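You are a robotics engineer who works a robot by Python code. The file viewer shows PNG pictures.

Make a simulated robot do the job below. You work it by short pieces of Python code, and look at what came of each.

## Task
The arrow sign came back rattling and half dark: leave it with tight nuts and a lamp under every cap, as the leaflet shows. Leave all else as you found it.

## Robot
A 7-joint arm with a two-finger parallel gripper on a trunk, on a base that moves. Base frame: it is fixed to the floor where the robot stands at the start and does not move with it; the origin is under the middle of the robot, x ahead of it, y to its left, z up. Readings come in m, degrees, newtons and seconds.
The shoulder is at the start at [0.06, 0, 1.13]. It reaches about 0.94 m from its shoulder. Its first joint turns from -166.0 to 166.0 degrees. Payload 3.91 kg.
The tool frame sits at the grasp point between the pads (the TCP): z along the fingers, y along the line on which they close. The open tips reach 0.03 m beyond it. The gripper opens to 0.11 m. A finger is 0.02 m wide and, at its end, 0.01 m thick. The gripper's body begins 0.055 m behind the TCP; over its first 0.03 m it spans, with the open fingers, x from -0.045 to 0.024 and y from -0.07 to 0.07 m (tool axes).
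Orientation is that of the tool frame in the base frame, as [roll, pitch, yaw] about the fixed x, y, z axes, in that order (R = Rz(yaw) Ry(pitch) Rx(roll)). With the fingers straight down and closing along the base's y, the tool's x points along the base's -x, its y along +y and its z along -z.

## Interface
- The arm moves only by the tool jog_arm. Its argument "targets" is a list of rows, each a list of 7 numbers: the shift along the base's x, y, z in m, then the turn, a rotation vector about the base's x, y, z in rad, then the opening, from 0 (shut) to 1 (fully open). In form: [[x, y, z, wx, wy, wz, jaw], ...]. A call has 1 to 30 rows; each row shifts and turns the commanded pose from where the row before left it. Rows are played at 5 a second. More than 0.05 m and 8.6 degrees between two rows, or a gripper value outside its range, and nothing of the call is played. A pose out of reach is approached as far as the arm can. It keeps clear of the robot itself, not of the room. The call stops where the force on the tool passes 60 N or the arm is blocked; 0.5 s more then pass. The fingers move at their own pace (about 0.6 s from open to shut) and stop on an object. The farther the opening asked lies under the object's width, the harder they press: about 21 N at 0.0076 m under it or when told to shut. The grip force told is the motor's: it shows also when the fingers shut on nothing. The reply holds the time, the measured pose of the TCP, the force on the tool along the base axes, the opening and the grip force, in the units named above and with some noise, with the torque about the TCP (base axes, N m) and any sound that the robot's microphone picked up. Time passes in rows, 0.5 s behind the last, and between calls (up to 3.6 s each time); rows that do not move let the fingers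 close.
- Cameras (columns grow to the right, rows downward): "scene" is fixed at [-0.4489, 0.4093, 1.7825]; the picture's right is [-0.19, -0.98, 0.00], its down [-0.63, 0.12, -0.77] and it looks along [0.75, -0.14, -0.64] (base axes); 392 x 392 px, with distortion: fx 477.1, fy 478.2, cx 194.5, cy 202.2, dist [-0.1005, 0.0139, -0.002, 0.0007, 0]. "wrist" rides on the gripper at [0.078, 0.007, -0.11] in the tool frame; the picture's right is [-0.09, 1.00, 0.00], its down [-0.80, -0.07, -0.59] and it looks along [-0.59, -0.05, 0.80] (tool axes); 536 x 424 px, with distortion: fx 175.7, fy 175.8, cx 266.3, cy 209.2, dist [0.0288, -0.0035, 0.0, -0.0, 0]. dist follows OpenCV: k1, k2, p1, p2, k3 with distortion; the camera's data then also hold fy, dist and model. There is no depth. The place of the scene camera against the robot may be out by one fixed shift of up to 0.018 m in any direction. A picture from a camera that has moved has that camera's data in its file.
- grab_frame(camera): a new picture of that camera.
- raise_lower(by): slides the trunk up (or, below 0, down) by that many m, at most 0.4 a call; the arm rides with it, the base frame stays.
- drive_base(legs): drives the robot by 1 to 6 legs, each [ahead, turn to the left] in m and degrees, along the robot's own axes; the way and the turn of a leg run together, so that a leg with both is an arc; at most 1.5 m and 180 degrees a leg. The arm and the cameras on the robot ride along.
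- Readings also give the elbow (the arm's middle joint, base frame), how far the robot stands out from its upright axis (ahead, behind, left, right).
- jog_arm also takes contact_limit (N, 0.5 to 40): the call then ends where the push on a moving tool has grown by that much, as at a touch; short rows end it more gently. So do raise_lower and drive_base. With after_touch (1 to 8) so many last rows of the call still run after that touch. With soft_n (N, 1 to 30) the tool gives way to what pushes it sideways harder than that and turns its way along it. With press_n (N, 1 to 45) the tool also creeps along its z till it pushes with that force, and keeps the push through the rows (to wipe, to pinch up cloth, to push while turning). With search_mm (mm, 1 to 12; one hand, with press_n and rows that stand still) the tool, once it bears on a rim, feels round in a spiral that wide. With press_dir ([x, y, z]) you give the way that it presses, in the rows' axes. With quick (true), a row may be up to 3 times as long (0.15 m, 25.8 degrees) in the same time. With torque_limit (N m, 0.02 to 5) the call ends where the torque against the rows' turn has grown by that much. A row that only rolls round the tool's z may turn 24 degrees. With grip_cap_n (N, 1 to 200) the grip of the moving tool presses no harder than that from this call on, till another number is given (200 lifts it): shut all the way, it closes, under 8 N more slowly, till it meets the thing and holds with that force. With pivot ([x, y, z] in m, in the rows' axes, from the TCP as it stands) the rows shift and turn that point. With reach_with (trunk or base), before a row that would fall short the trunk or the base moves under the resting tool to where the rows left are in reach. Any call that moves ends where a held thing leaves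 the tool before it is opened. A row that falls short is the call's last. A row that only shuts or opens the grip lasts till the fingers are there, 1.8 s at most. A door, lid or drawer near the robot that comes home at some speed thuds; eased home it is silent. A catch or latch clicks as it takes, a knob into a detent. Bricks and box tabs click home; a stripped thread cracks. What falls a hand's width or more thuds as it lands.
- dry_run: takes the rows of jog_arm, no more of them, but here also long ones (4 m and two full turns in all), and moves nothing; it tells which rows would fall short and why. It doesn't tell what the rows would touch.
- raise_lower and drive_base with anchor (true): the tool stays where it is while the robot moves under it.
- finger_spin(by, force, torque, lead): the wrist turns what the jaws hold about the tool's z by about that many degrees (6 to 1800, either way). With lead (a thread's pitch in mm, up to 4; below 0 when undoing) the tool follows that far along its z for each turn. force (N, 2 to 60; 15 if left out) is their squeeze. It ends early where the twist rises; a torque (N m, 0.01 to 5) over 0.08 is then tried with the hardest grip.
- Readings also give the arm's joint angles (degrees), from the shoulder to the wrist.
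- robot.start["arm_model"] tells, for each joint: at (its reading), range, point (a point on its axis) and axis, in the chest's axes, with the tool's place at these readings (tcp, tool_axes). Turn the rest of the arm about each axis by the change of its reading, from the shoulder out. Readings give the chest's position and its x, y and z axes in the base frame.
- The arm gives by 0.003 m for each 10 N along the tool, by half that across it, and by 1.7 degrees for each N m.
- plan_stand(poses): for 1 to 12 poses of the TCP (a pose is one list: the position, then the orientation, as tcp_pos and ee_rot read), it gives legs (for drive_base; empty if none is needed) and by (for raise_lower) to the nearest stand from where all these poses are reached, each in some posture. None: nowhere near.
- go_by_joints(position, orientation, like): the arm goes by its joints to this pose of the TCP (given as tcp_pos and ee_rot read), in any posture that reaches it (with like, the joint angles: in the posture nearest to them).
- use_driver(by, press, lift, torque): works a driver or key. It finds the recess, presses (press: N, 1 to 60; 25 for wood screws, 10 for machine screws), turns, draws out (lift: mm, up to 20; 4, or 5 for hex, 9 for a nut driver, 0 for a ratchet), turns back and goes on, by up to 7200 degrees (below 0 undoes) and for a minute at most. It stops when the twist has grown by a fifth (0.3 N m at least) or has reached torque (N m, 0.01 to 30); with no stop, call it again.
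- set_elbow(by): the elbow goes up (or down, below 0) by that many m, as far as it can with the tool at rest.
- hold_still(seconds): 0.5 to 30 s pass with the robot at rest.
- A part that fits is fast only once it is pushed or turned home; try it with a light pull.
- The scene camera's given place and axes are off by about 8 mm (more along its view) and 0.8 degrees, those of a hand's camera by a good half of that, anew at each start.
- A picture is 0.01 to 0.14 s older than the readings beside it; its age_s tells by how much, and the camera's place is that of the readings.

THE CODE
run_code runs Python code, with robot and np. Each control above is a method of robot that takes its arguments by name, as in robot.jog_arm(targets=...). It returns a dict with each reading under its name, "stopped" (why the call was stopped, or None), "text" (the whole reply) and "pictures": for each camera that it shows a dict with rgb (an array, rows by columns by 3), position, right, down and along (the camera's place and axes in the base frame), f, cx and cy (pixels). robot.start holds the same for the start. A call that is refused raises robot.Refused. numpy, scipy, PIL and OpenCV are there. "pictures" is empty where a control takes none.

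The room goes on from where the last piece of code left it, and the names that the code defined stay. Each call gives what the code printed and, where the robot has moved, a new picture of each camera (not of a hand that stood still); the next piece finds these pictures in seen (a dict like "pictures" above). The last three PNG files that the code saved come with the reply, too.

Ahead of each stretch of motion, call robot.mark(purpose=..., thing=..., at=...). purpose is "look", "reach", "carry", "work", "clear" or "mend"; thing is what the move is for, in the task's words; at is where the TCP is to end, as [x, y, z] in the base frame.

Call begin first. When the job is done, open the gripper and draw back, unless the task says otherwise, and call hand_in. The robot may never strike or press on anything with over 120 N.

Request:
begin()

```text
The code runs in /workdir/runs/start0.
clock: 0.0
tcp_pos: [0.3544, -0.2094, 1.0732]
ee_rot: [180.0, 0.0, -180.0]
force: [-0.3, 0.8, 0.5]
moment: [0.01, 0.0, -0.04]
grip_width: 0.1101
grip_force: 0.1
joint angles: [33.8, 7.9, -1.8, 127.7, 0.3, 44.3, -35.8]
elbow: [0.1323, -0.0501, 1.5044]
trunk travel left (down, up): [-0.575, 0.035]
robot x, y, heading: [0.0022, -0.0016, -0.1]
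stands out: [0.414, 0.25, 0.258, 0.28]
chest position: [-0.0007, 0.0006, 1.1319]
chest axes: [[1.0, 0.0, 0.0], [0.0, 1.0, 0.0], [0.0, 0.0, 1.0]]
at 0 s; pictures: scene, wrist
```

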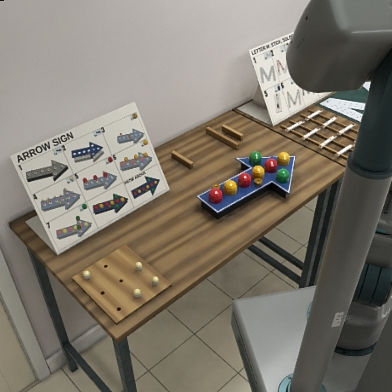

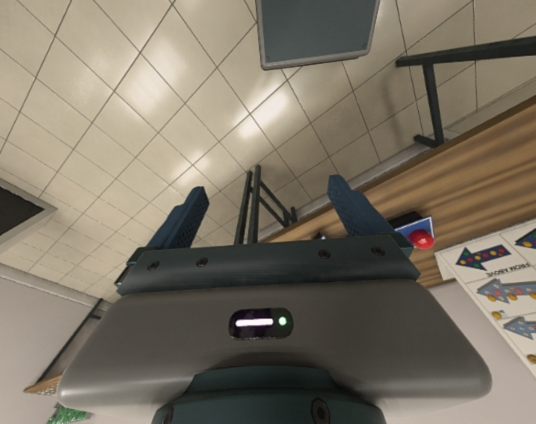

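```python
import cv2, json
from PIL import Image
s=robot.start
for k,v in s.items():
    if k!='pictures': print(k,v)
for c,p in s['pictures'].items():
    print(c,{k:v for k,v in p.items() if k!='rgb'})
p=robot.grab_frame(camera='scene')
print(p.keys())
im=s['pictures']['scene']['rgb']
def crop(im,x0,y0,x1,y1,sc,name):
    c=cv2.resize(im[y0:y1,x0:x1],None,fx=sc,fy=sc,interpolation=cv2.INTER_CUBIC)
    Image.fromarray(c).save(name)
crop(im,0,90,180,260,6,'a.png')
crop(im,160,110,320,230,7,'b.png')
crop(im,60,230,190,340,7,'c.png')
```

```text
stopped None
text clock: 0.0
tcp_pos: [0.3544, -0.2094, 1.0732]
ee_rot: [180.0, 0.0, -180.0]
force: [-0.3, 0.8, 0.5]
moment: [0.01, 0.0, -0.04]
grip_width: 0.1101
grip_force: 0.1
joint angles: [33.8, 7.9, -1.8, 127.7, 0.3, 44.3, -35.8]
elbow: [0.1323, -0.0501, 1.5044]
trunk travel left (down, up): [-0.575, 0.035]
robot x, y, heading: [0.0022, -0.0016, -0.1]
stands out: [0.414, 0.25, 0.258, 0.28]
chest position: [-0.0007, 0.0006, 1.1319]
chest axes: [[1.0, 0.0, 0.0], [0.0, 1.0, 0.0], [0.0, 0.0, 1.0]]
clock 0.0
tcp_pos [0.3544, -0.2094, 1.0732]
ee_rot [180.0, 0.0, -180.0]
force [-0.3, 0.8, 0.5]
moment [0.01, 0.0, -0.04]
grip_width 0.1101
grip_force 0.1
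joint angles [33.8, 7.9, -1.8, 127.7, 0.3, 44.3, -35.8]
elbow [0.1323, -0.0501, 1.5044]
trunk travel left (down, up) [-0.575, 0.035]
robot x, y, heading [0.0022, -0.0016, -0.1]
stands out [0.414, 0.25, 0.258, 0.28]
chest position [-0.0007, 0.0006, 1.1319]
chest axes [[1.0, 0.0, 0.0], [0.0, 1.0, 0.0], [0.0, 0.0, 1.0]]
arm_model {'at': [33.84, 7.93, -1.76, 127.74, 0.35, 44.33, -35.83], 'range': [[-164.0, 164.0], [-84.0, 118.0], [-147.0, 147.0], [2.0, 147.0], [-164.0, 164.0], [-115.0, 115.0], [-172.0, 172.0]], 'point': [[0.06, 0.0, -0.1599], [0.06, 0.0, 0.0001], [0.073, -0.0088, 0.113], [0.134, -0.051, 0.3712], [0.2195, -0.1125, 0.3175], [0.3543, -0.2098, 0.1473], [0.3543, -0.2098, 0.0773]], 'axis': [[0.0, 0.0, -1.0], [0.5568, 0.8306, 0.0], [0.1146, -0.0769, 0.9904], [0.5819, 0.8133, -0.0042], [0.5665, -0.4091, -0.7153], [0.5854, 0.8107, 0.0], [0.0001, 0.0, -1.0]], 'slides': [False, False, False, False, False, False, False], 'tcp': [0.3543, -0.2098, -0.0577], 'tool_axes': [[-1.0, 0.0, -0.0001], [0.0, 1.0, 0.0], [0.0001, 0.0, -1.0]]}
scene {'position': array([-0.4489,  0.4093,  1.7825]), 'right': array([-0.1864, -0.9825,  0.    ]), 'down': array([-0.6307,  0.1196, -0.7668]), 'along': array([ 0.7533, -0.1429, -0.6419]), 'f': 477.1, 'cx': 194.5, 'cy': 202.2, 'fy': 478.2, 'dist': array([-0.1005,  0.0139, -0.002 ,  0.0007,  0.    ]), 'model': 'radial', 'age_s': 0.091}
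wrist {'position': array([ 0.2763, -0.2027,  1.1828]), 'right': array([8.850e-02, 9.961e-01, 1.000e-04]), 'down': array([ 0.8015, -0.0712,  0.5938]), 'along': array([ 0.5915, -0.0524, -0.8046]), 'f': 175.7, 'cx': 266.3, 'cy': 209.2, 'fy': 175.8, 'dist': array([ 0.0288, -0.0035,  0.    , -0.    ,  0.    ]), 'model': 'radial', 'age_s': 0.017}
dict_keys(['stopped', 'text', 'taken', 'pictures'])
at 0 s; pictures: a.png, b.png, c.png
```

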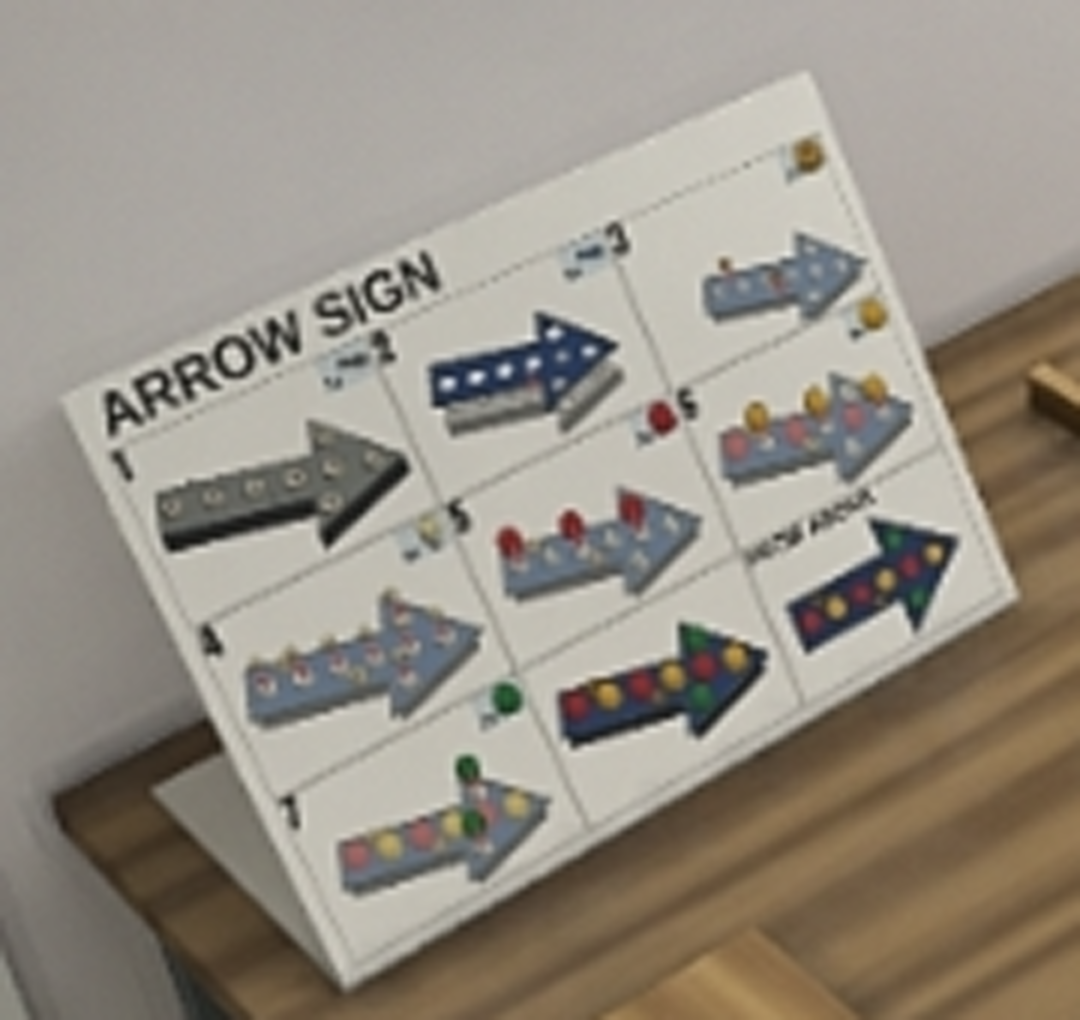

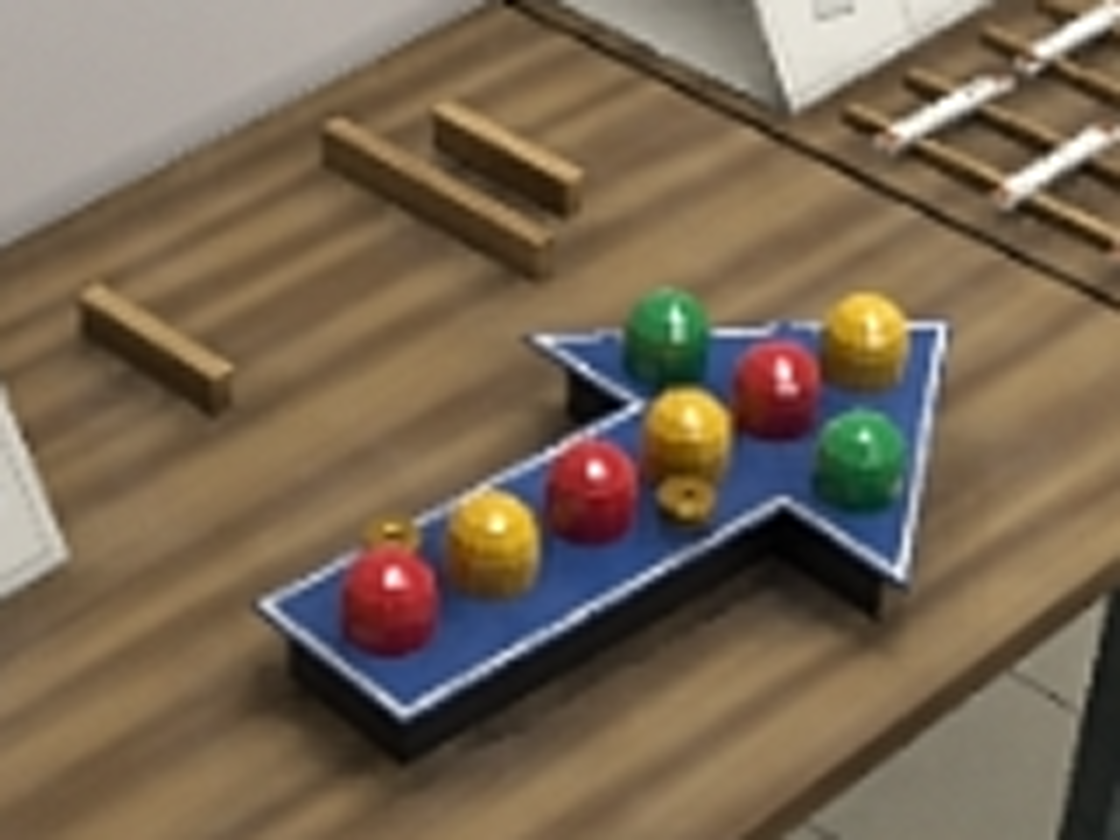

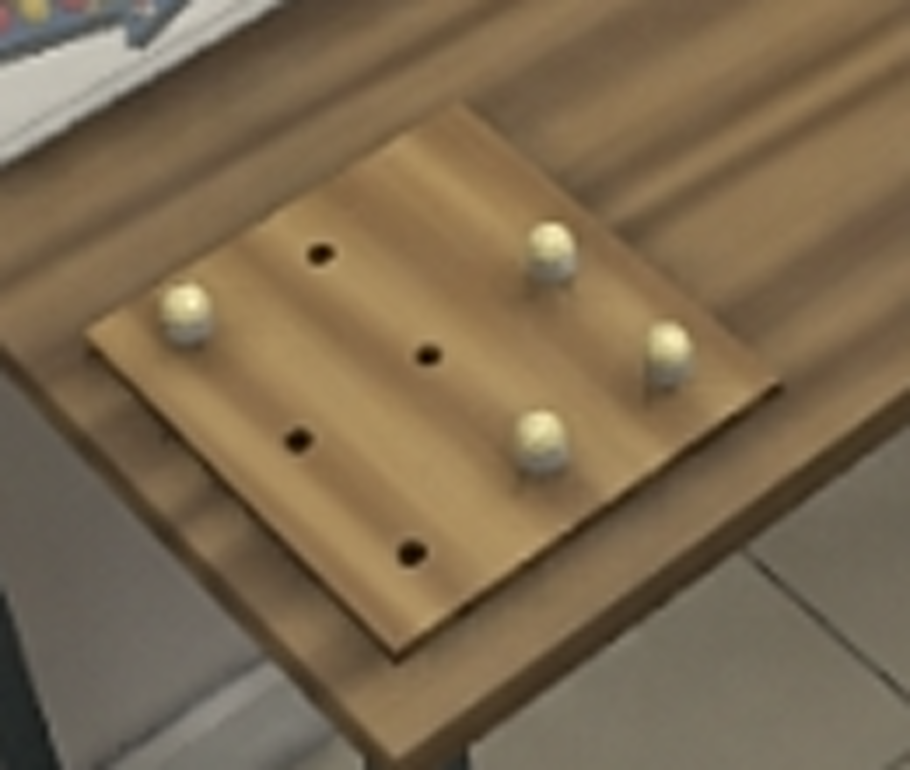

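```python
from scipy.spatial.transform import Rotation as Rot
def Kof(p): return np.array([[p['f'],0,p['cx']],[0,p.get('fy',p['f']),p['cy']],[0,0,1.]])
def Rc(p):
    M=np.array([p['right'],p['down'],p['along']],float).T
    U,_,Vt=np.linalg.svd(M); return U@Vt
def ray(p,u,v):
    n=cv2.undistortPointsIter(np.array([[[u,v]]],float),Kof(p),np.array(p['dist'],float),None,None,(3,100,1e-10))[0,0]
    d=Rc(p)@np.array([n[0],n[1],1.]); return np.array(p['position'],float),d/np.linalg.norm(d)
def onz(p,u,v,z):
    o,d=ray(p,u,v); return o+d*(z-o[2])/d[2]
def proj(p,X):
    X=np.atleast_2d(np.array(X,float)); c=(X-p['position'])@Rc(p)
    return cv2.projectPoints(c,np.zeros(3),np.zeros(3),Kof(p),np.array(p['dist'],float))[0][:,0,:]
def tri(obs):
    A=np.zeros((3,3));b=np.zeros(3);rs=[]
    for p,u,v in obs:
        o,d=ray(p,u,v);M=np.eye(3)-np.outer(d,d);A+=M;b+=M@o;rs.append((o,d))
    X=np.linalg.solve(A,b)
    return X,[np.linalg.norm(np.cross(X-o,d)) for o,d in rs]
def avg(cam,n=8):
    ps=[robot.grab_frame(camera=cam)['pictures'][cam] for i in range(n)]
    p=dict(ps[-1]); p['rgbf']=np.mean([q['rgb'].astype(float) for q in ps],0); p['rgb']=np.clip(p['rgbf']+.5,0,255).astype(np.uint8)
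    for k in ['position','right','down','along']: p[k]=np.mean([q[k] for q in ps],0)
    return p
S0=avg('scene',16); W0=avg('wrist',8)
crop(S0['rgb'],0,90,180,260,6,'a.png')
crop(S0['rgb'],185,140,305,225,9,'b.png')
crop(W0['rgb'],380,190,536,380,6,'c.png')
print(tri([(S0,160+390/7-.5,110+590/7-.5),(W0,421,239)]))
```

```text
(array([0.62627514, 0.14143641, 0.88186091]), [np.float64(0.005608505877558643), np.float64(0.005608505877558907)])
at 0 s; pictures: a.png, b.png, c.png
```

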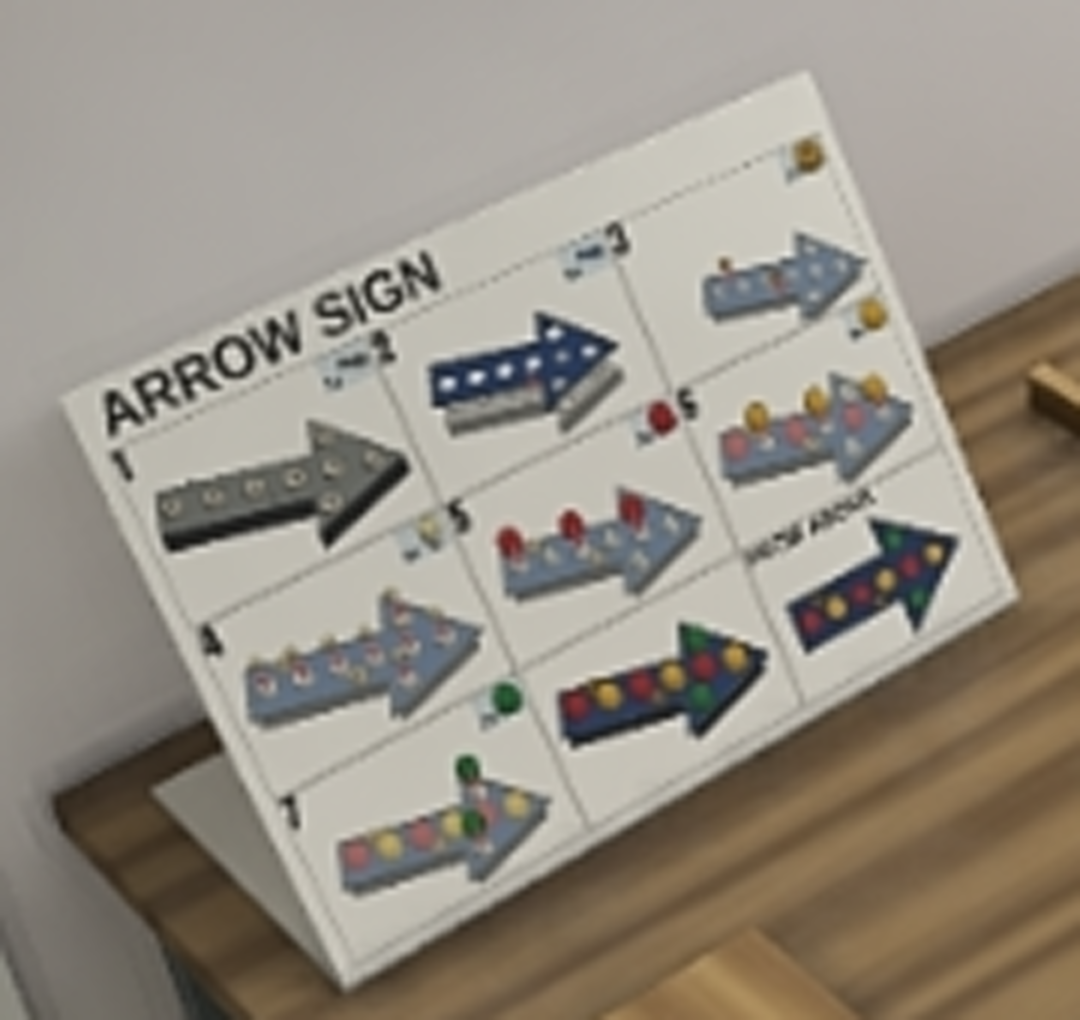

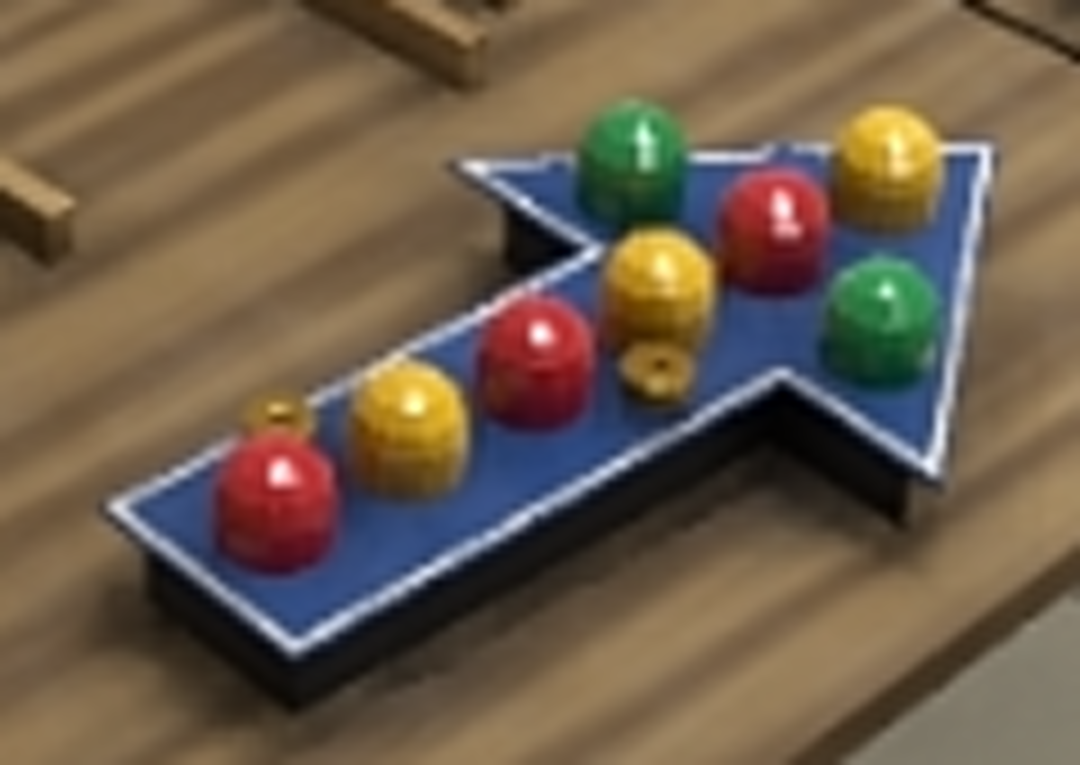

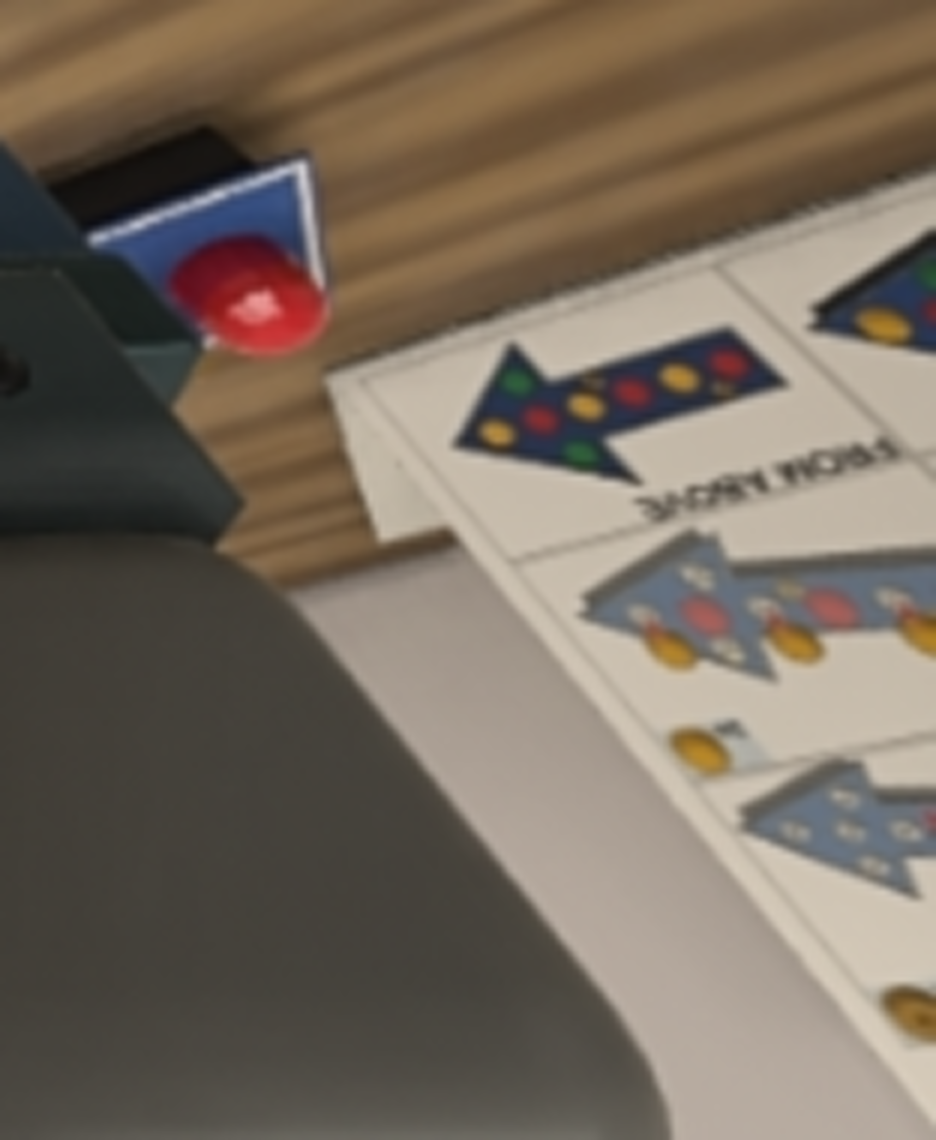

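```python
def sb(x,y): return 185+x/9-.5,140+y/9-.5
def wc(x,y): return 380+x/6-.5,190+y/6-.5
def sa(x,y): return x/6-.5,90+y/6-.5
def sc_(x,y): return 60+x/7-.5,230+y/7-.5
print('plate corner',tri([(S0,*sb(295,658)),(W0,*wc(308,153))]))
print('base corner',tri([(S0,*sb(295,710)),(W0,*wc(208,127))]))
print('leaflet corner',tri([(S0,*sa(1018,597)),(W0,*wc(326,376))]))
zt=0.82
for n,(x,y) in dict(tailN=(295,658),tailF=(103,510),tip=(995,143),wingN=(940,487),wingF=(448,160)).items(): print(n,onz(S0,*sb(x,y),zt+.035))
for n,(x,y) in dict(c1=(275,495),c2=(408,422),c3=(537,355),c4=(660,285),c5=(775,225),c6=(887,162),g1=(632,160),g2=(880,315),n1=(280,415),n2=(658,368)).items(): print(n,onz(S0,*sb(x,y),zt+.06))
for n,(x,y) in dict(b1=(88,335),b2=(460,100),b3=(782,385),b4=(397,652),l1=(186,315),l2=(550,253),l3=(668,355),l4=(540,443)).items(): print(n,onz(S0,*sc_(x,y),zt+.02))
for n,(u,v) in dict(t1=(116,339),t2=(9,223),t3=(232,110),t4=(345,172),lf1=(57,255),lf2=(170,190)).items(): print(n,onz(S0,u,v,zt))
Image.fromarray(cv2.resize(S0['rgb'],None,fx=3,fy=3,interpolation=cv2.INTER_CUBIC)).save('a.png')
```

```text
plate corner (array([0.56438396, 0.1486345 , 0.86428803]), [np.float64(0.003640934851273666), np.float64(0.0036409348512734517)])
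base corner (array([0.58026311, 0.14364873, 0.82661477]), [np.float64(0.003894743466812317), np.float64(0.003894743466812244)])
leaflet corner (array([0.74976268, 0.26472367, 0.82470857]), [np.float64(0.003626609079389369), np.float64(0.0036266090793892355)])
tailN [0.58009296 0.14564069 0.855     ]
tailF [0.66707449 0.19306932 0.855     ]
tip [ 0.82114174 -0.18442007  0.855     ]
wingN [ 0.62547337 -0.09306069  0.855     ]
wingF [0.84846181 0.02492373 0.855     ]
c1 [0.6340489  0.14098846 0.88      ]
c2 [0.66410349 0.08777731 0.88      ]
c3 [0.69240597 0.03448124 0.88      ]
c4 [ 0.72402608 -0.01949341  0.88      ]
c5 [ 0.75163197 -0.07115158  0.88      ]
c6 [ 0.78241617 -0.12445697  0.88      ]
g1 [ 0.80096618 -0.03167189  0.88      ]
g2 [ 0.69247559 -0.09100376  0.88      ]
n1 [0.67601077 0.12983293 0.88      ]
n2 [ 0.67740915 -0.00488147  0.88      ]
b1 [0.41658317 0.57078771 0.84      ]
b2 [0.51559716 0.42355603 0.84      ]
b3 [0.34633157 0.31915859 0.84      ]
b4 [0.25312633 0.4661809  0.84      ]
l1 [0.42012492 0.53421509 0.84      ]
l2 [0.4268866  0.39625741 0.84      ]
l3 [0.36824611 0.35839532 0.84      ]
l4 [0.33536448 0.40906127 0.84      ]
t1 [0.22107333 0.47115145 0.82      ]
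t2 [0.688493  0.7664164 0.82     ]
t3 [ 1.22913016 -0.06550205  0.82      ]
t4 [ 0.742203   -0.34264276  0.82      ]
lf1 [0.52615396 0.61655503 0.82      ]
lf2 [0.75584583 0.26161105 0.82      ]
at 0 s; pictures: a.png
```

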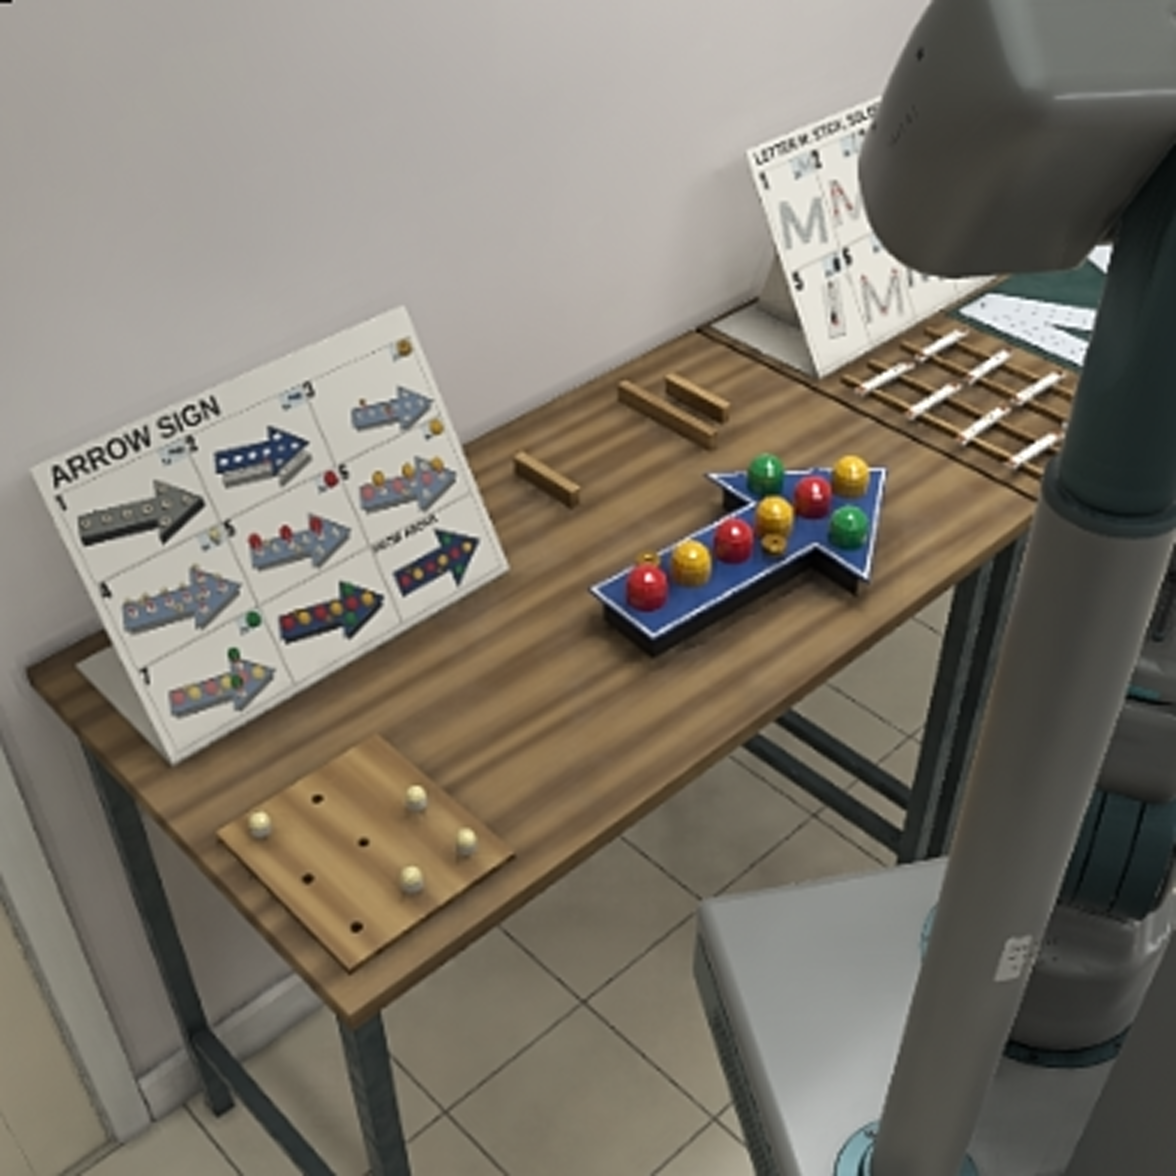

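```python
caps0=dict(c1=(0.634,0.141),c2=(0.664,0.088),c3=(0.692,0.034),c4=(0.724,-0.019),c5=(0.752,-0.071),c6=(0.782,-0.124),g1=(0.801,-0.032),g2=(0.692,-0.091))
poses=[[x,y,0.89,180,0,180] for x,y in caps0.values()]+[[0.42,0.534,0.87,180,0,180],[0.335,0.409,0.87,180,0,180]]
print(robot.plan_stand(poses=poses)['text'])
# leaflet corners
BL=onz(S0,*sa(345,992),0.82);BR=onz(S0,*sa(1018,597),0.82)
e=(BR-BL)/np.linalg.norm(BR-BL)
def top(B,uv):
    o,d=ray(S0,*uv); t=((B-o)@e)/(d@e); return o+t*d
TL=top(BL,sa(60,398));TR=top(BR,sa(808,70))
print(BL,BR,TL,TR,np.linalg.norm(BR-BL),np.linalg.norm(TR-BR))
R0=Rot.from_euler('xyz',s['ee_rot'],degrees=True).as_matrix()
camT=R0.T@(W0['position']-np.array(s['tcp_pos'])); camR=R0.T@Rc(W0)
print(camT,camR)
def Rdown(az):  # az: direction in which the hand camera looks
    return Rot.from_euler('xyz',[180,0,180+az],degrees=True).as_matrix()
def virt(pos,R):
    p=dict(W0);p['position']=np.array(pos)+R@camT;M=R@camR
    p['right'],p['down'],p['along']=M.T;return p
def preview(pos,R):
    p=virt(pos,R);im=W0['rgb'].copy()
    for i in range(4):
        for a,b in [(BL+(TL-BL)*i/3,BR+(TR-BR)*i/3),(BL+(BR-BL)*i/3,TL+(TR-TL)*i/3)]:
            P=np.linspace(a,b,30);c=(P-p['position'])@Rc(p);ok=(c[:,2]>0.02)&(np.hypot(c[:,0],c[:,1])<2.2*c[:,2])
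            if ok.sum()>1: cv2.polylines(im,[proj(p,P[ok]).astype(np.int32)],False,(255,0,255),1)
    for x,y in caps0.values():
        u,v=proj(p,[x,y,0.88])[0];cv2.circle(im,(int(u),int(v)),5,(0,255,0),-1)
    for x,y in [(0.42,0.534),(0.427,0.396),(0.368,0.358),(0.335,0.409)]:
        u,v=proj(p,[x,y,0.85])[0]
        if abs(u)<2000 and abs(v)<2000: cv2.circle(im,(int(u),int(v)),3,(0,255,255),-1)
    return im
ims=[preview([0.60,0.22,1.05],Rdown(0)),preview([0.62,0.25,1.05],Rdown(-20)),preview([0.58,0.32,1.05],Rdown(-20)),preview([0.66,0.22,1.03],Rdown(-60))]
Image.fromarray(np.vstack([np.hstack(ims[:2]),np.hstack(ims[2:])])).save('a.png')
```

```text
legs: [[0.15, 0.0]]
by: 0.0
[0.52681153 0.61657267 0.82      ] [0.76150965 0.26350526 0.82      ] [0.64658203 0.69618895 1.08412773] [0.88532391 0.34580958 1.08072922] 0.42395731563513156 0.30013946028811045
[ 0.0781  0.0067 -0.1096] [[-8.84487379e-02 -8.01455015e-01 -5.91478384e-01]
 [ 9.96080724e-01 -7.12310462e-02 -5.24340442e-02]
 [-1.08096414e-04 -5.93797942e-01  8.04614188e-01]]
at 0 s; pictures: scene, wrist, a.png
```

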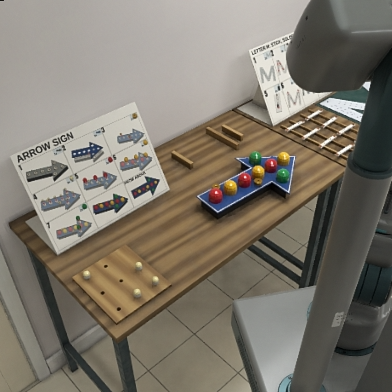

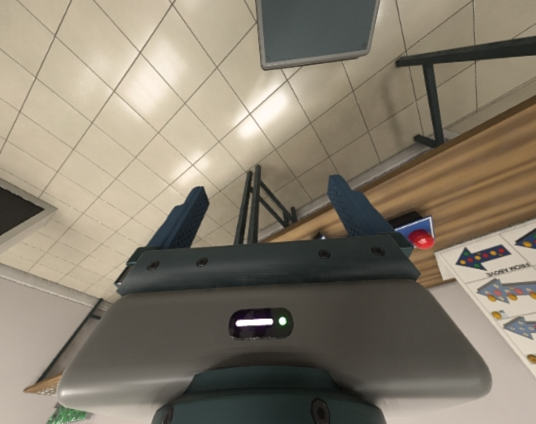

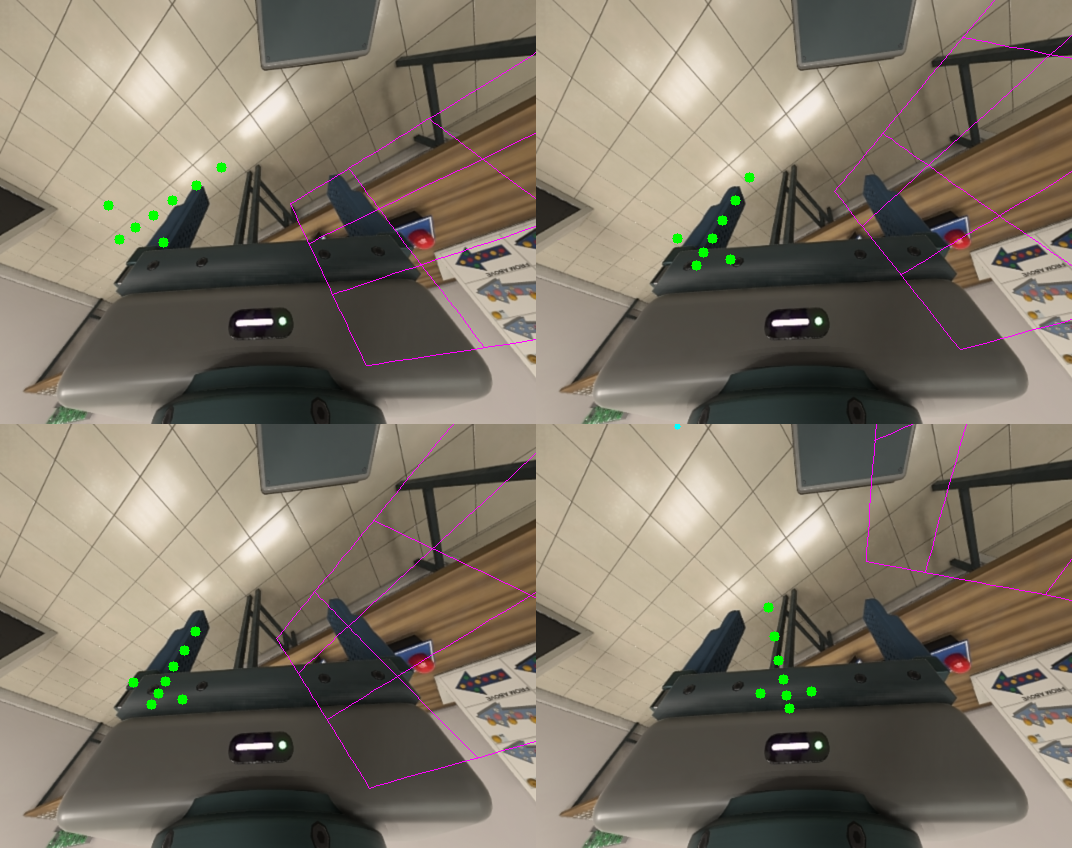

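```python
robot.mark(purpose="reach",thing="arrow sign",at=[0.538,-0.076,1.073])
r=robot.drive_base(legs=[[0.14,17]])
print(r['text'])
W1=avg('wrist',8);S1=avg('scene',8)
Image.fromarray(cv2.resize(W1['rgb'][::-1,::-1],None,fx=2.5,fy=2.5,interpolation=cv2.INTER_CUBIC)).save('a.png')
```

```text
clock: 1.6
tcp_pos: [0.5384, -0.0748, 1.0721]
ee_rot: [180.0, 0.0, -162.8]
force: [1.3, -0.8, -0.5]
moment: [0.01, 0.0, -0.01]
grip_width: 0.1101
grip_force: 0.1
joint angles: [33.8, 7.9, -1.8, 127.8, 0.3, 44.4, -35.8]
elbow: [0.2816, 0.0119, 1.4964]
trunk travel left (down, up): [-0.575, 0.035]
robot x, y, heading: [0.139, 0.0194, 17.4]
stands out: [0.415, 0.25, 0.258, 0.279]
chest position: [0.1387, 0.0211, 1.1297]
chest axes: [[0.9554, 0.2953, -0.0004], [-0.2953, 0.9554, -0.0001], [0.0004, 0.0002, 1.0]]
at 2 s; pictures: scene, wrist, a.png
```

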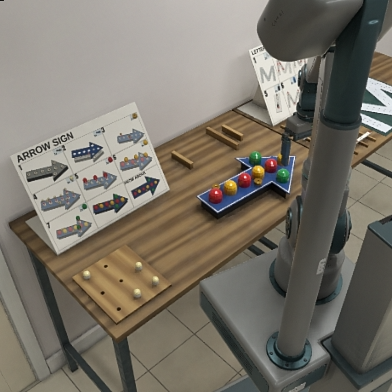

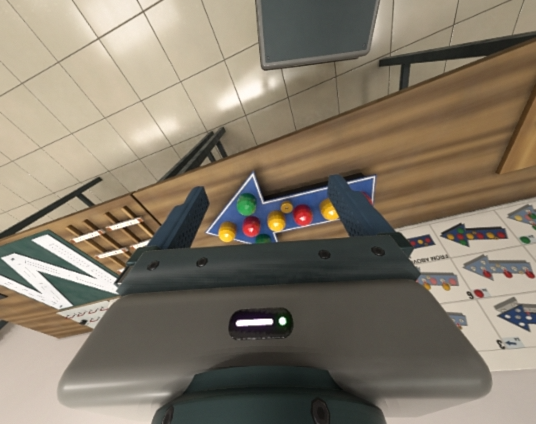

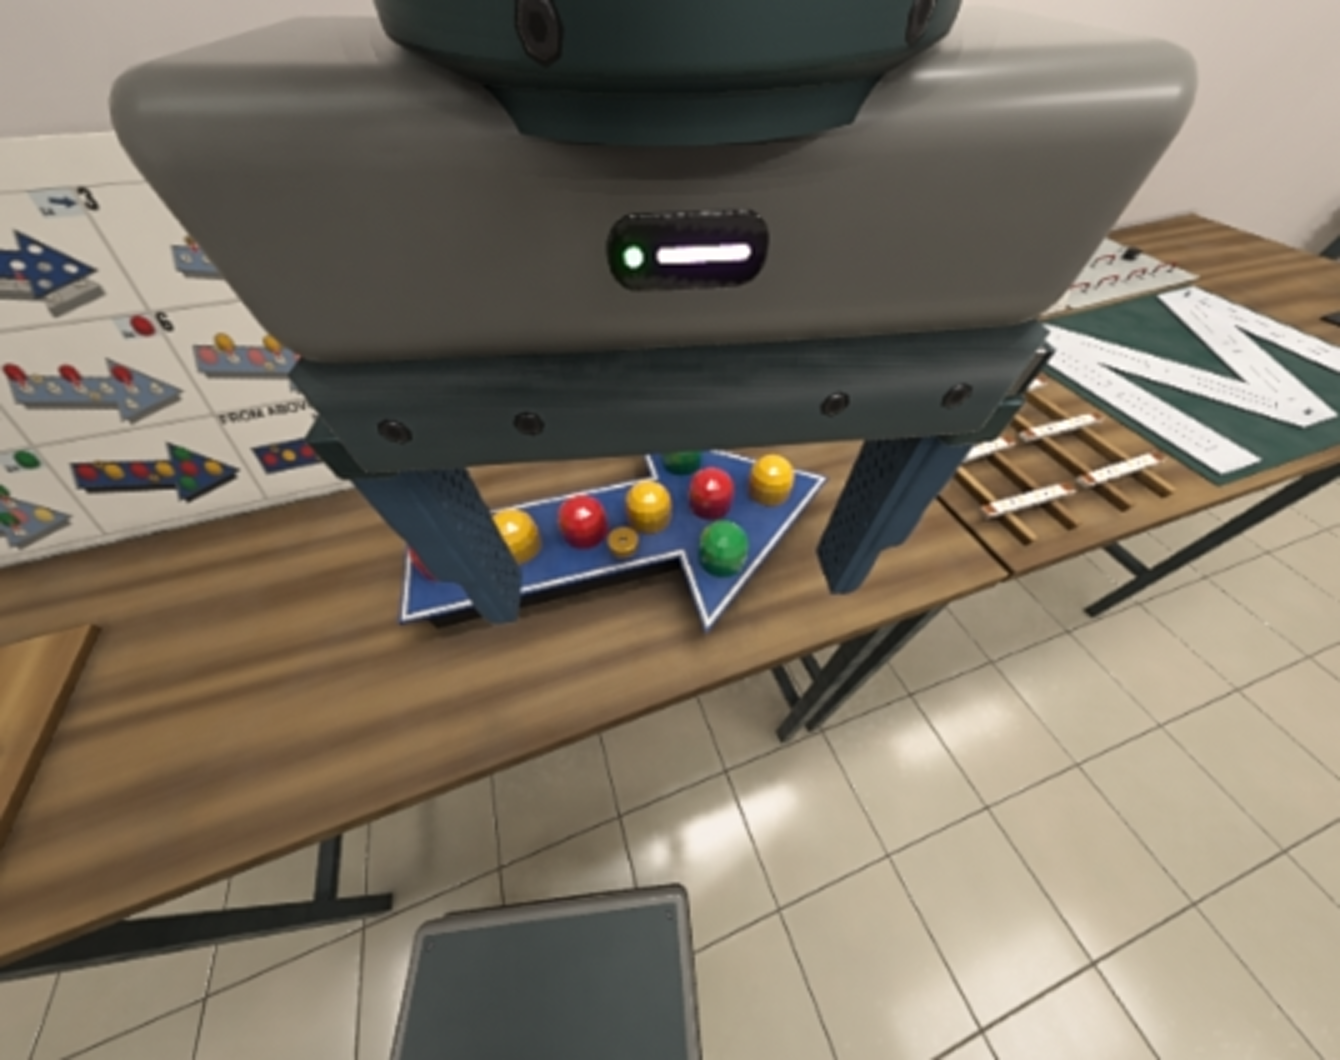

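```python
def cropf(im,x0,y0,x1,y1,sc,name=None,flip=True):
    c=cv2.resize(im[y0:y1,x0:x1],None,fx=sc,fy=sc,interpolation=cv2.INTER_CUBIC)
    if flip: c=c[::-1,::-1]
    if name: Image.fromarray(c).save(name)
    return c
cropf(W1['rgb'],200,165,385,250,7,'a.png')
def rectleaf(p,W=1270,H=900):
    a,b=np.meshgrid(np.linspace(-.03,1.03,W),np.linspace(1.03,-.03,H))
    P=BL+a[...,None]*(BR-BL)+b[...,None]*((TL-BL+TR-BR)/2)
    uv=proj(p,P.reshape(-1,3)).reshape(H,W,2).astype(np.float32)
    return cv2.remap(p['rgb'],uv[...,0],uv[...,1],cv2.INTER_CUBIC)
Image.fromarray(rectleaf(W1)).save('b.png')
def Rtilt(az,t): # t: fingers lean forward by t
    return Rot.from_euler('z',az,degrees=True).as_matrix()@Rot.from_euler('y',-t,degrees=True).as_matrix()@Rdown(0)
ims=[preview([0.62,0.25,1.07],Rtilt(10,30)),preview([0.66,0.30,1.09],Rtilt(30,40)),preview([0.63,0.33,1.09],Rtilt(20,35)),preview([0.64,0.36,1.12],Rtilt(35,35))]
Image.fromarray(np.vstack([np.hstack(ims[:2]),np.hstack(ims[2:])])).save('c.png')
```

```text
at 2 s; pictures: a.png, b.png, c.png
```

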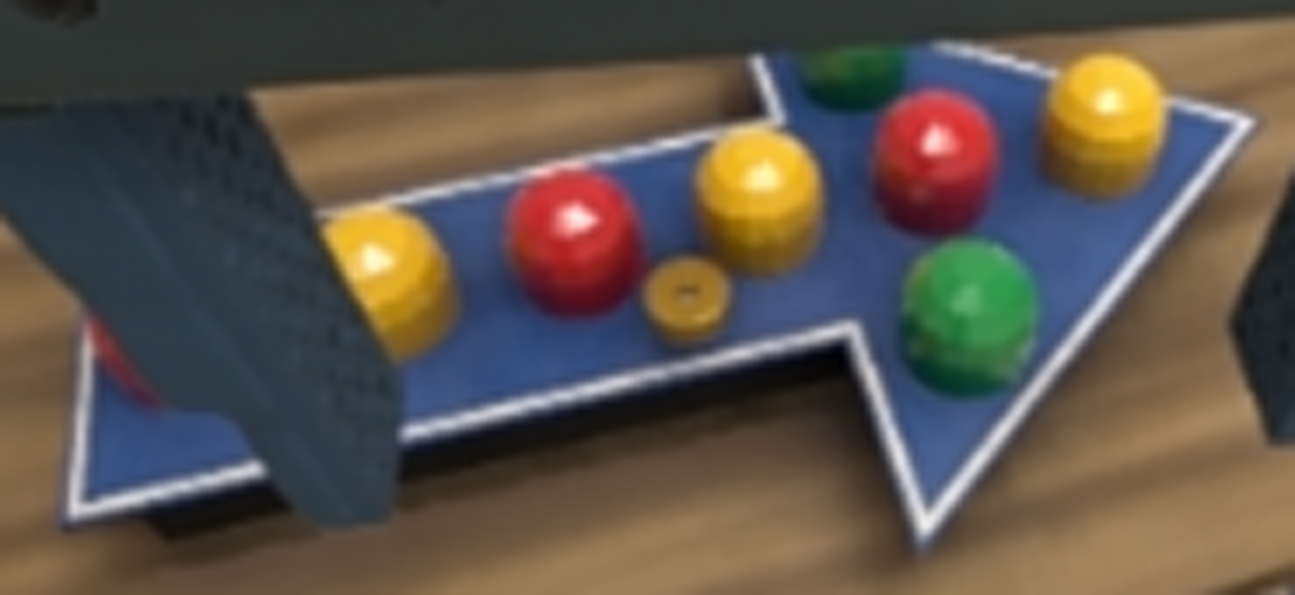

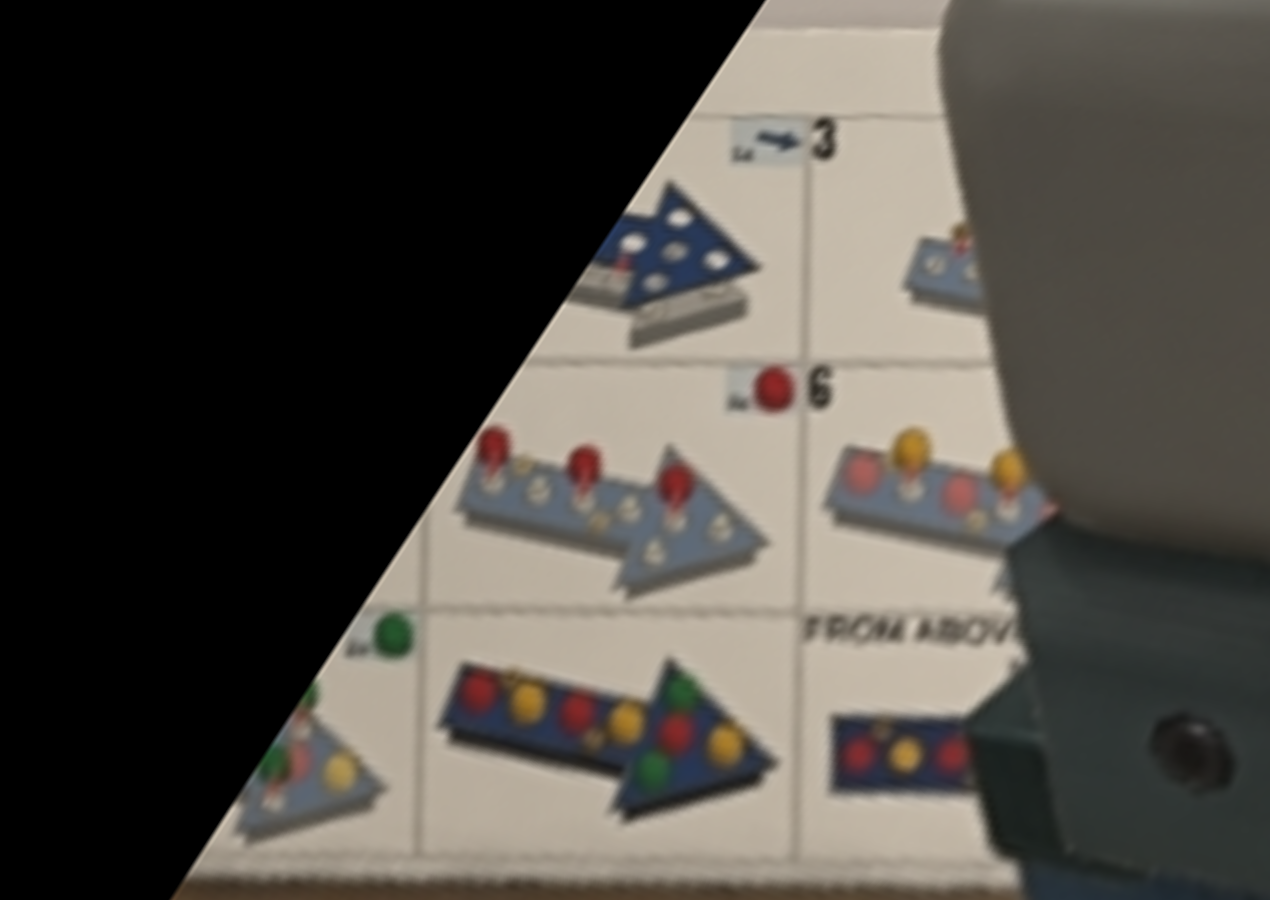

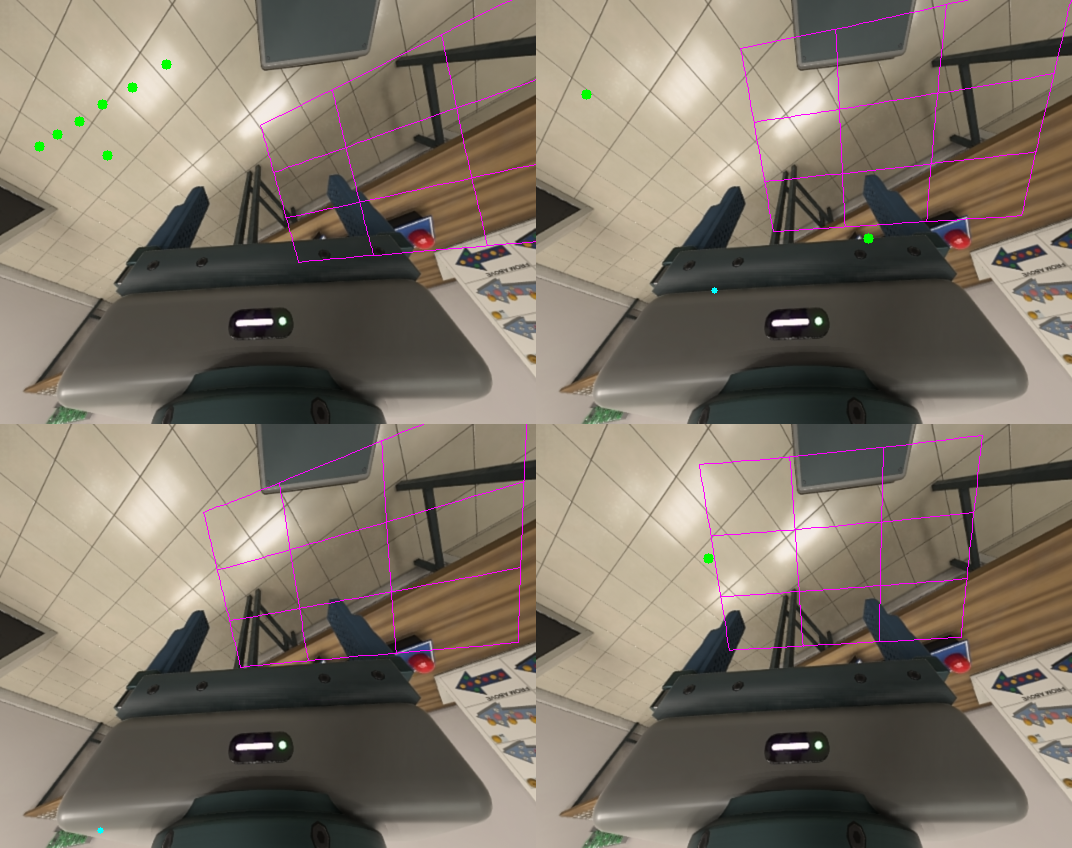

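```python
def pose_of(r): return np.array(r['tcp_pos'],float),Rot.from_euler('xyz',r['ee_rot'],degrees=True).as_matrix()
def grid(im,x0,y0,x1,y1,sc,pts=(),step=10,name=None):
    c=cv2.resize(im[y0:y1,x0:x1],None,fx=sc,fy=sc,interpolation=cv2.INTER_CUBIC).copy()
    for x in range((x0+step-1)//step*step,x1,step):
        X=int((x-x0+.5)*sc);cv2.line(c,(X,0),(X,8),(255,255,0),1);cv2.putText(c,str(x),(X-12,22),0,.4,(255,255,0),1)
    for y in range((y0+step-1)//step*step,y1,step):
        Y=int((y-y0+.5)*sc);cv2.line(c,(0,Y),(8,Y),(255,255,0),1);cv2.putText(c,str(y),(10,Y+4),0,.4,(255,255,0),1)
    for u,v in pts:
        if abs(u)<5000 and abs(v)<5000: cv2.circle(c,(int((u-x0+.5)*sc),int((v-y0+.5)*sc)),2,(255,0,255),-1)
    if name: Image.fromarray(c).save(name)
    return c
pT=virt([0,0,0],np.eye(3))
tips=[[x,y,z] for x in(-.01,.01) for y in(-.065,-.055,.055,.065) for z in (0.03,)]+[[x,y,0] for x in(-.01,.01) for y in(-.055,.055)]
print(np.c_[tips,proj(pT,tips)].round(3))
g=(255*(W0['rgbf']/255)**.6).astype(np.uint8)
a=grid(g,135,165,225,260,8,proj(pT,tips));b=grid(g,315,165,405,260,8,proj(pT,tips))
Image.fromarray(np.hstack([a,b])).save('a.png')
grid(S1['rgb'],270,90,330,180,10,name='b.png')
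```

```text
[[-1.00000e-02 -6.50000e-02  3.00000e-02  1.99545e+02  2.01666e+02]
 [-1.00000e-02 -5.50000e-02  3.00000e-02  2.09880e+02  2.00902e+02]
 [-1.00000e-02  5.50000e-02  3.00000e-02  3.27173e+02  1.92061e+02]
 [-1.00000e-02  6.50000e-02  3.00000e-02  3.38351e+02  1.91203e+02]
 [ 1.00000e-02 -6.50000e-02  3.00000e-02  1.92393e+02  1.82963e+02]
 [ 1.00000e-02 -5.50000e-02  3.00000e-02  2.03518e+02  1.82101e+02]
 [ 1.00000e-02  5.50000e-02  3.00000e-02  3.29973e+02  1.71817e+02]
 [ 1.00000e-02  6.50000e-02  3.00000e-02  3.42072e+02  1.70786e+02]
 [-1.00000e-02 -5.50000e-02  0.00000e+00  2.00322e+02  2.21404e+02]
 [-1.00000e-02  5.50000e-02  0.00000e+00  3.37914e+02  2.11876e+02]
 [ 1.00000e-02 -5.50000e-02  0.00000e+00  1.91955e+02  2.01008e+02]
 [ 1.00000e-02  5.50000e-02  0.00000e+00  3.42229e+02  1.89630e+02]]
at 2 s; pictures: a.png, b.png
```

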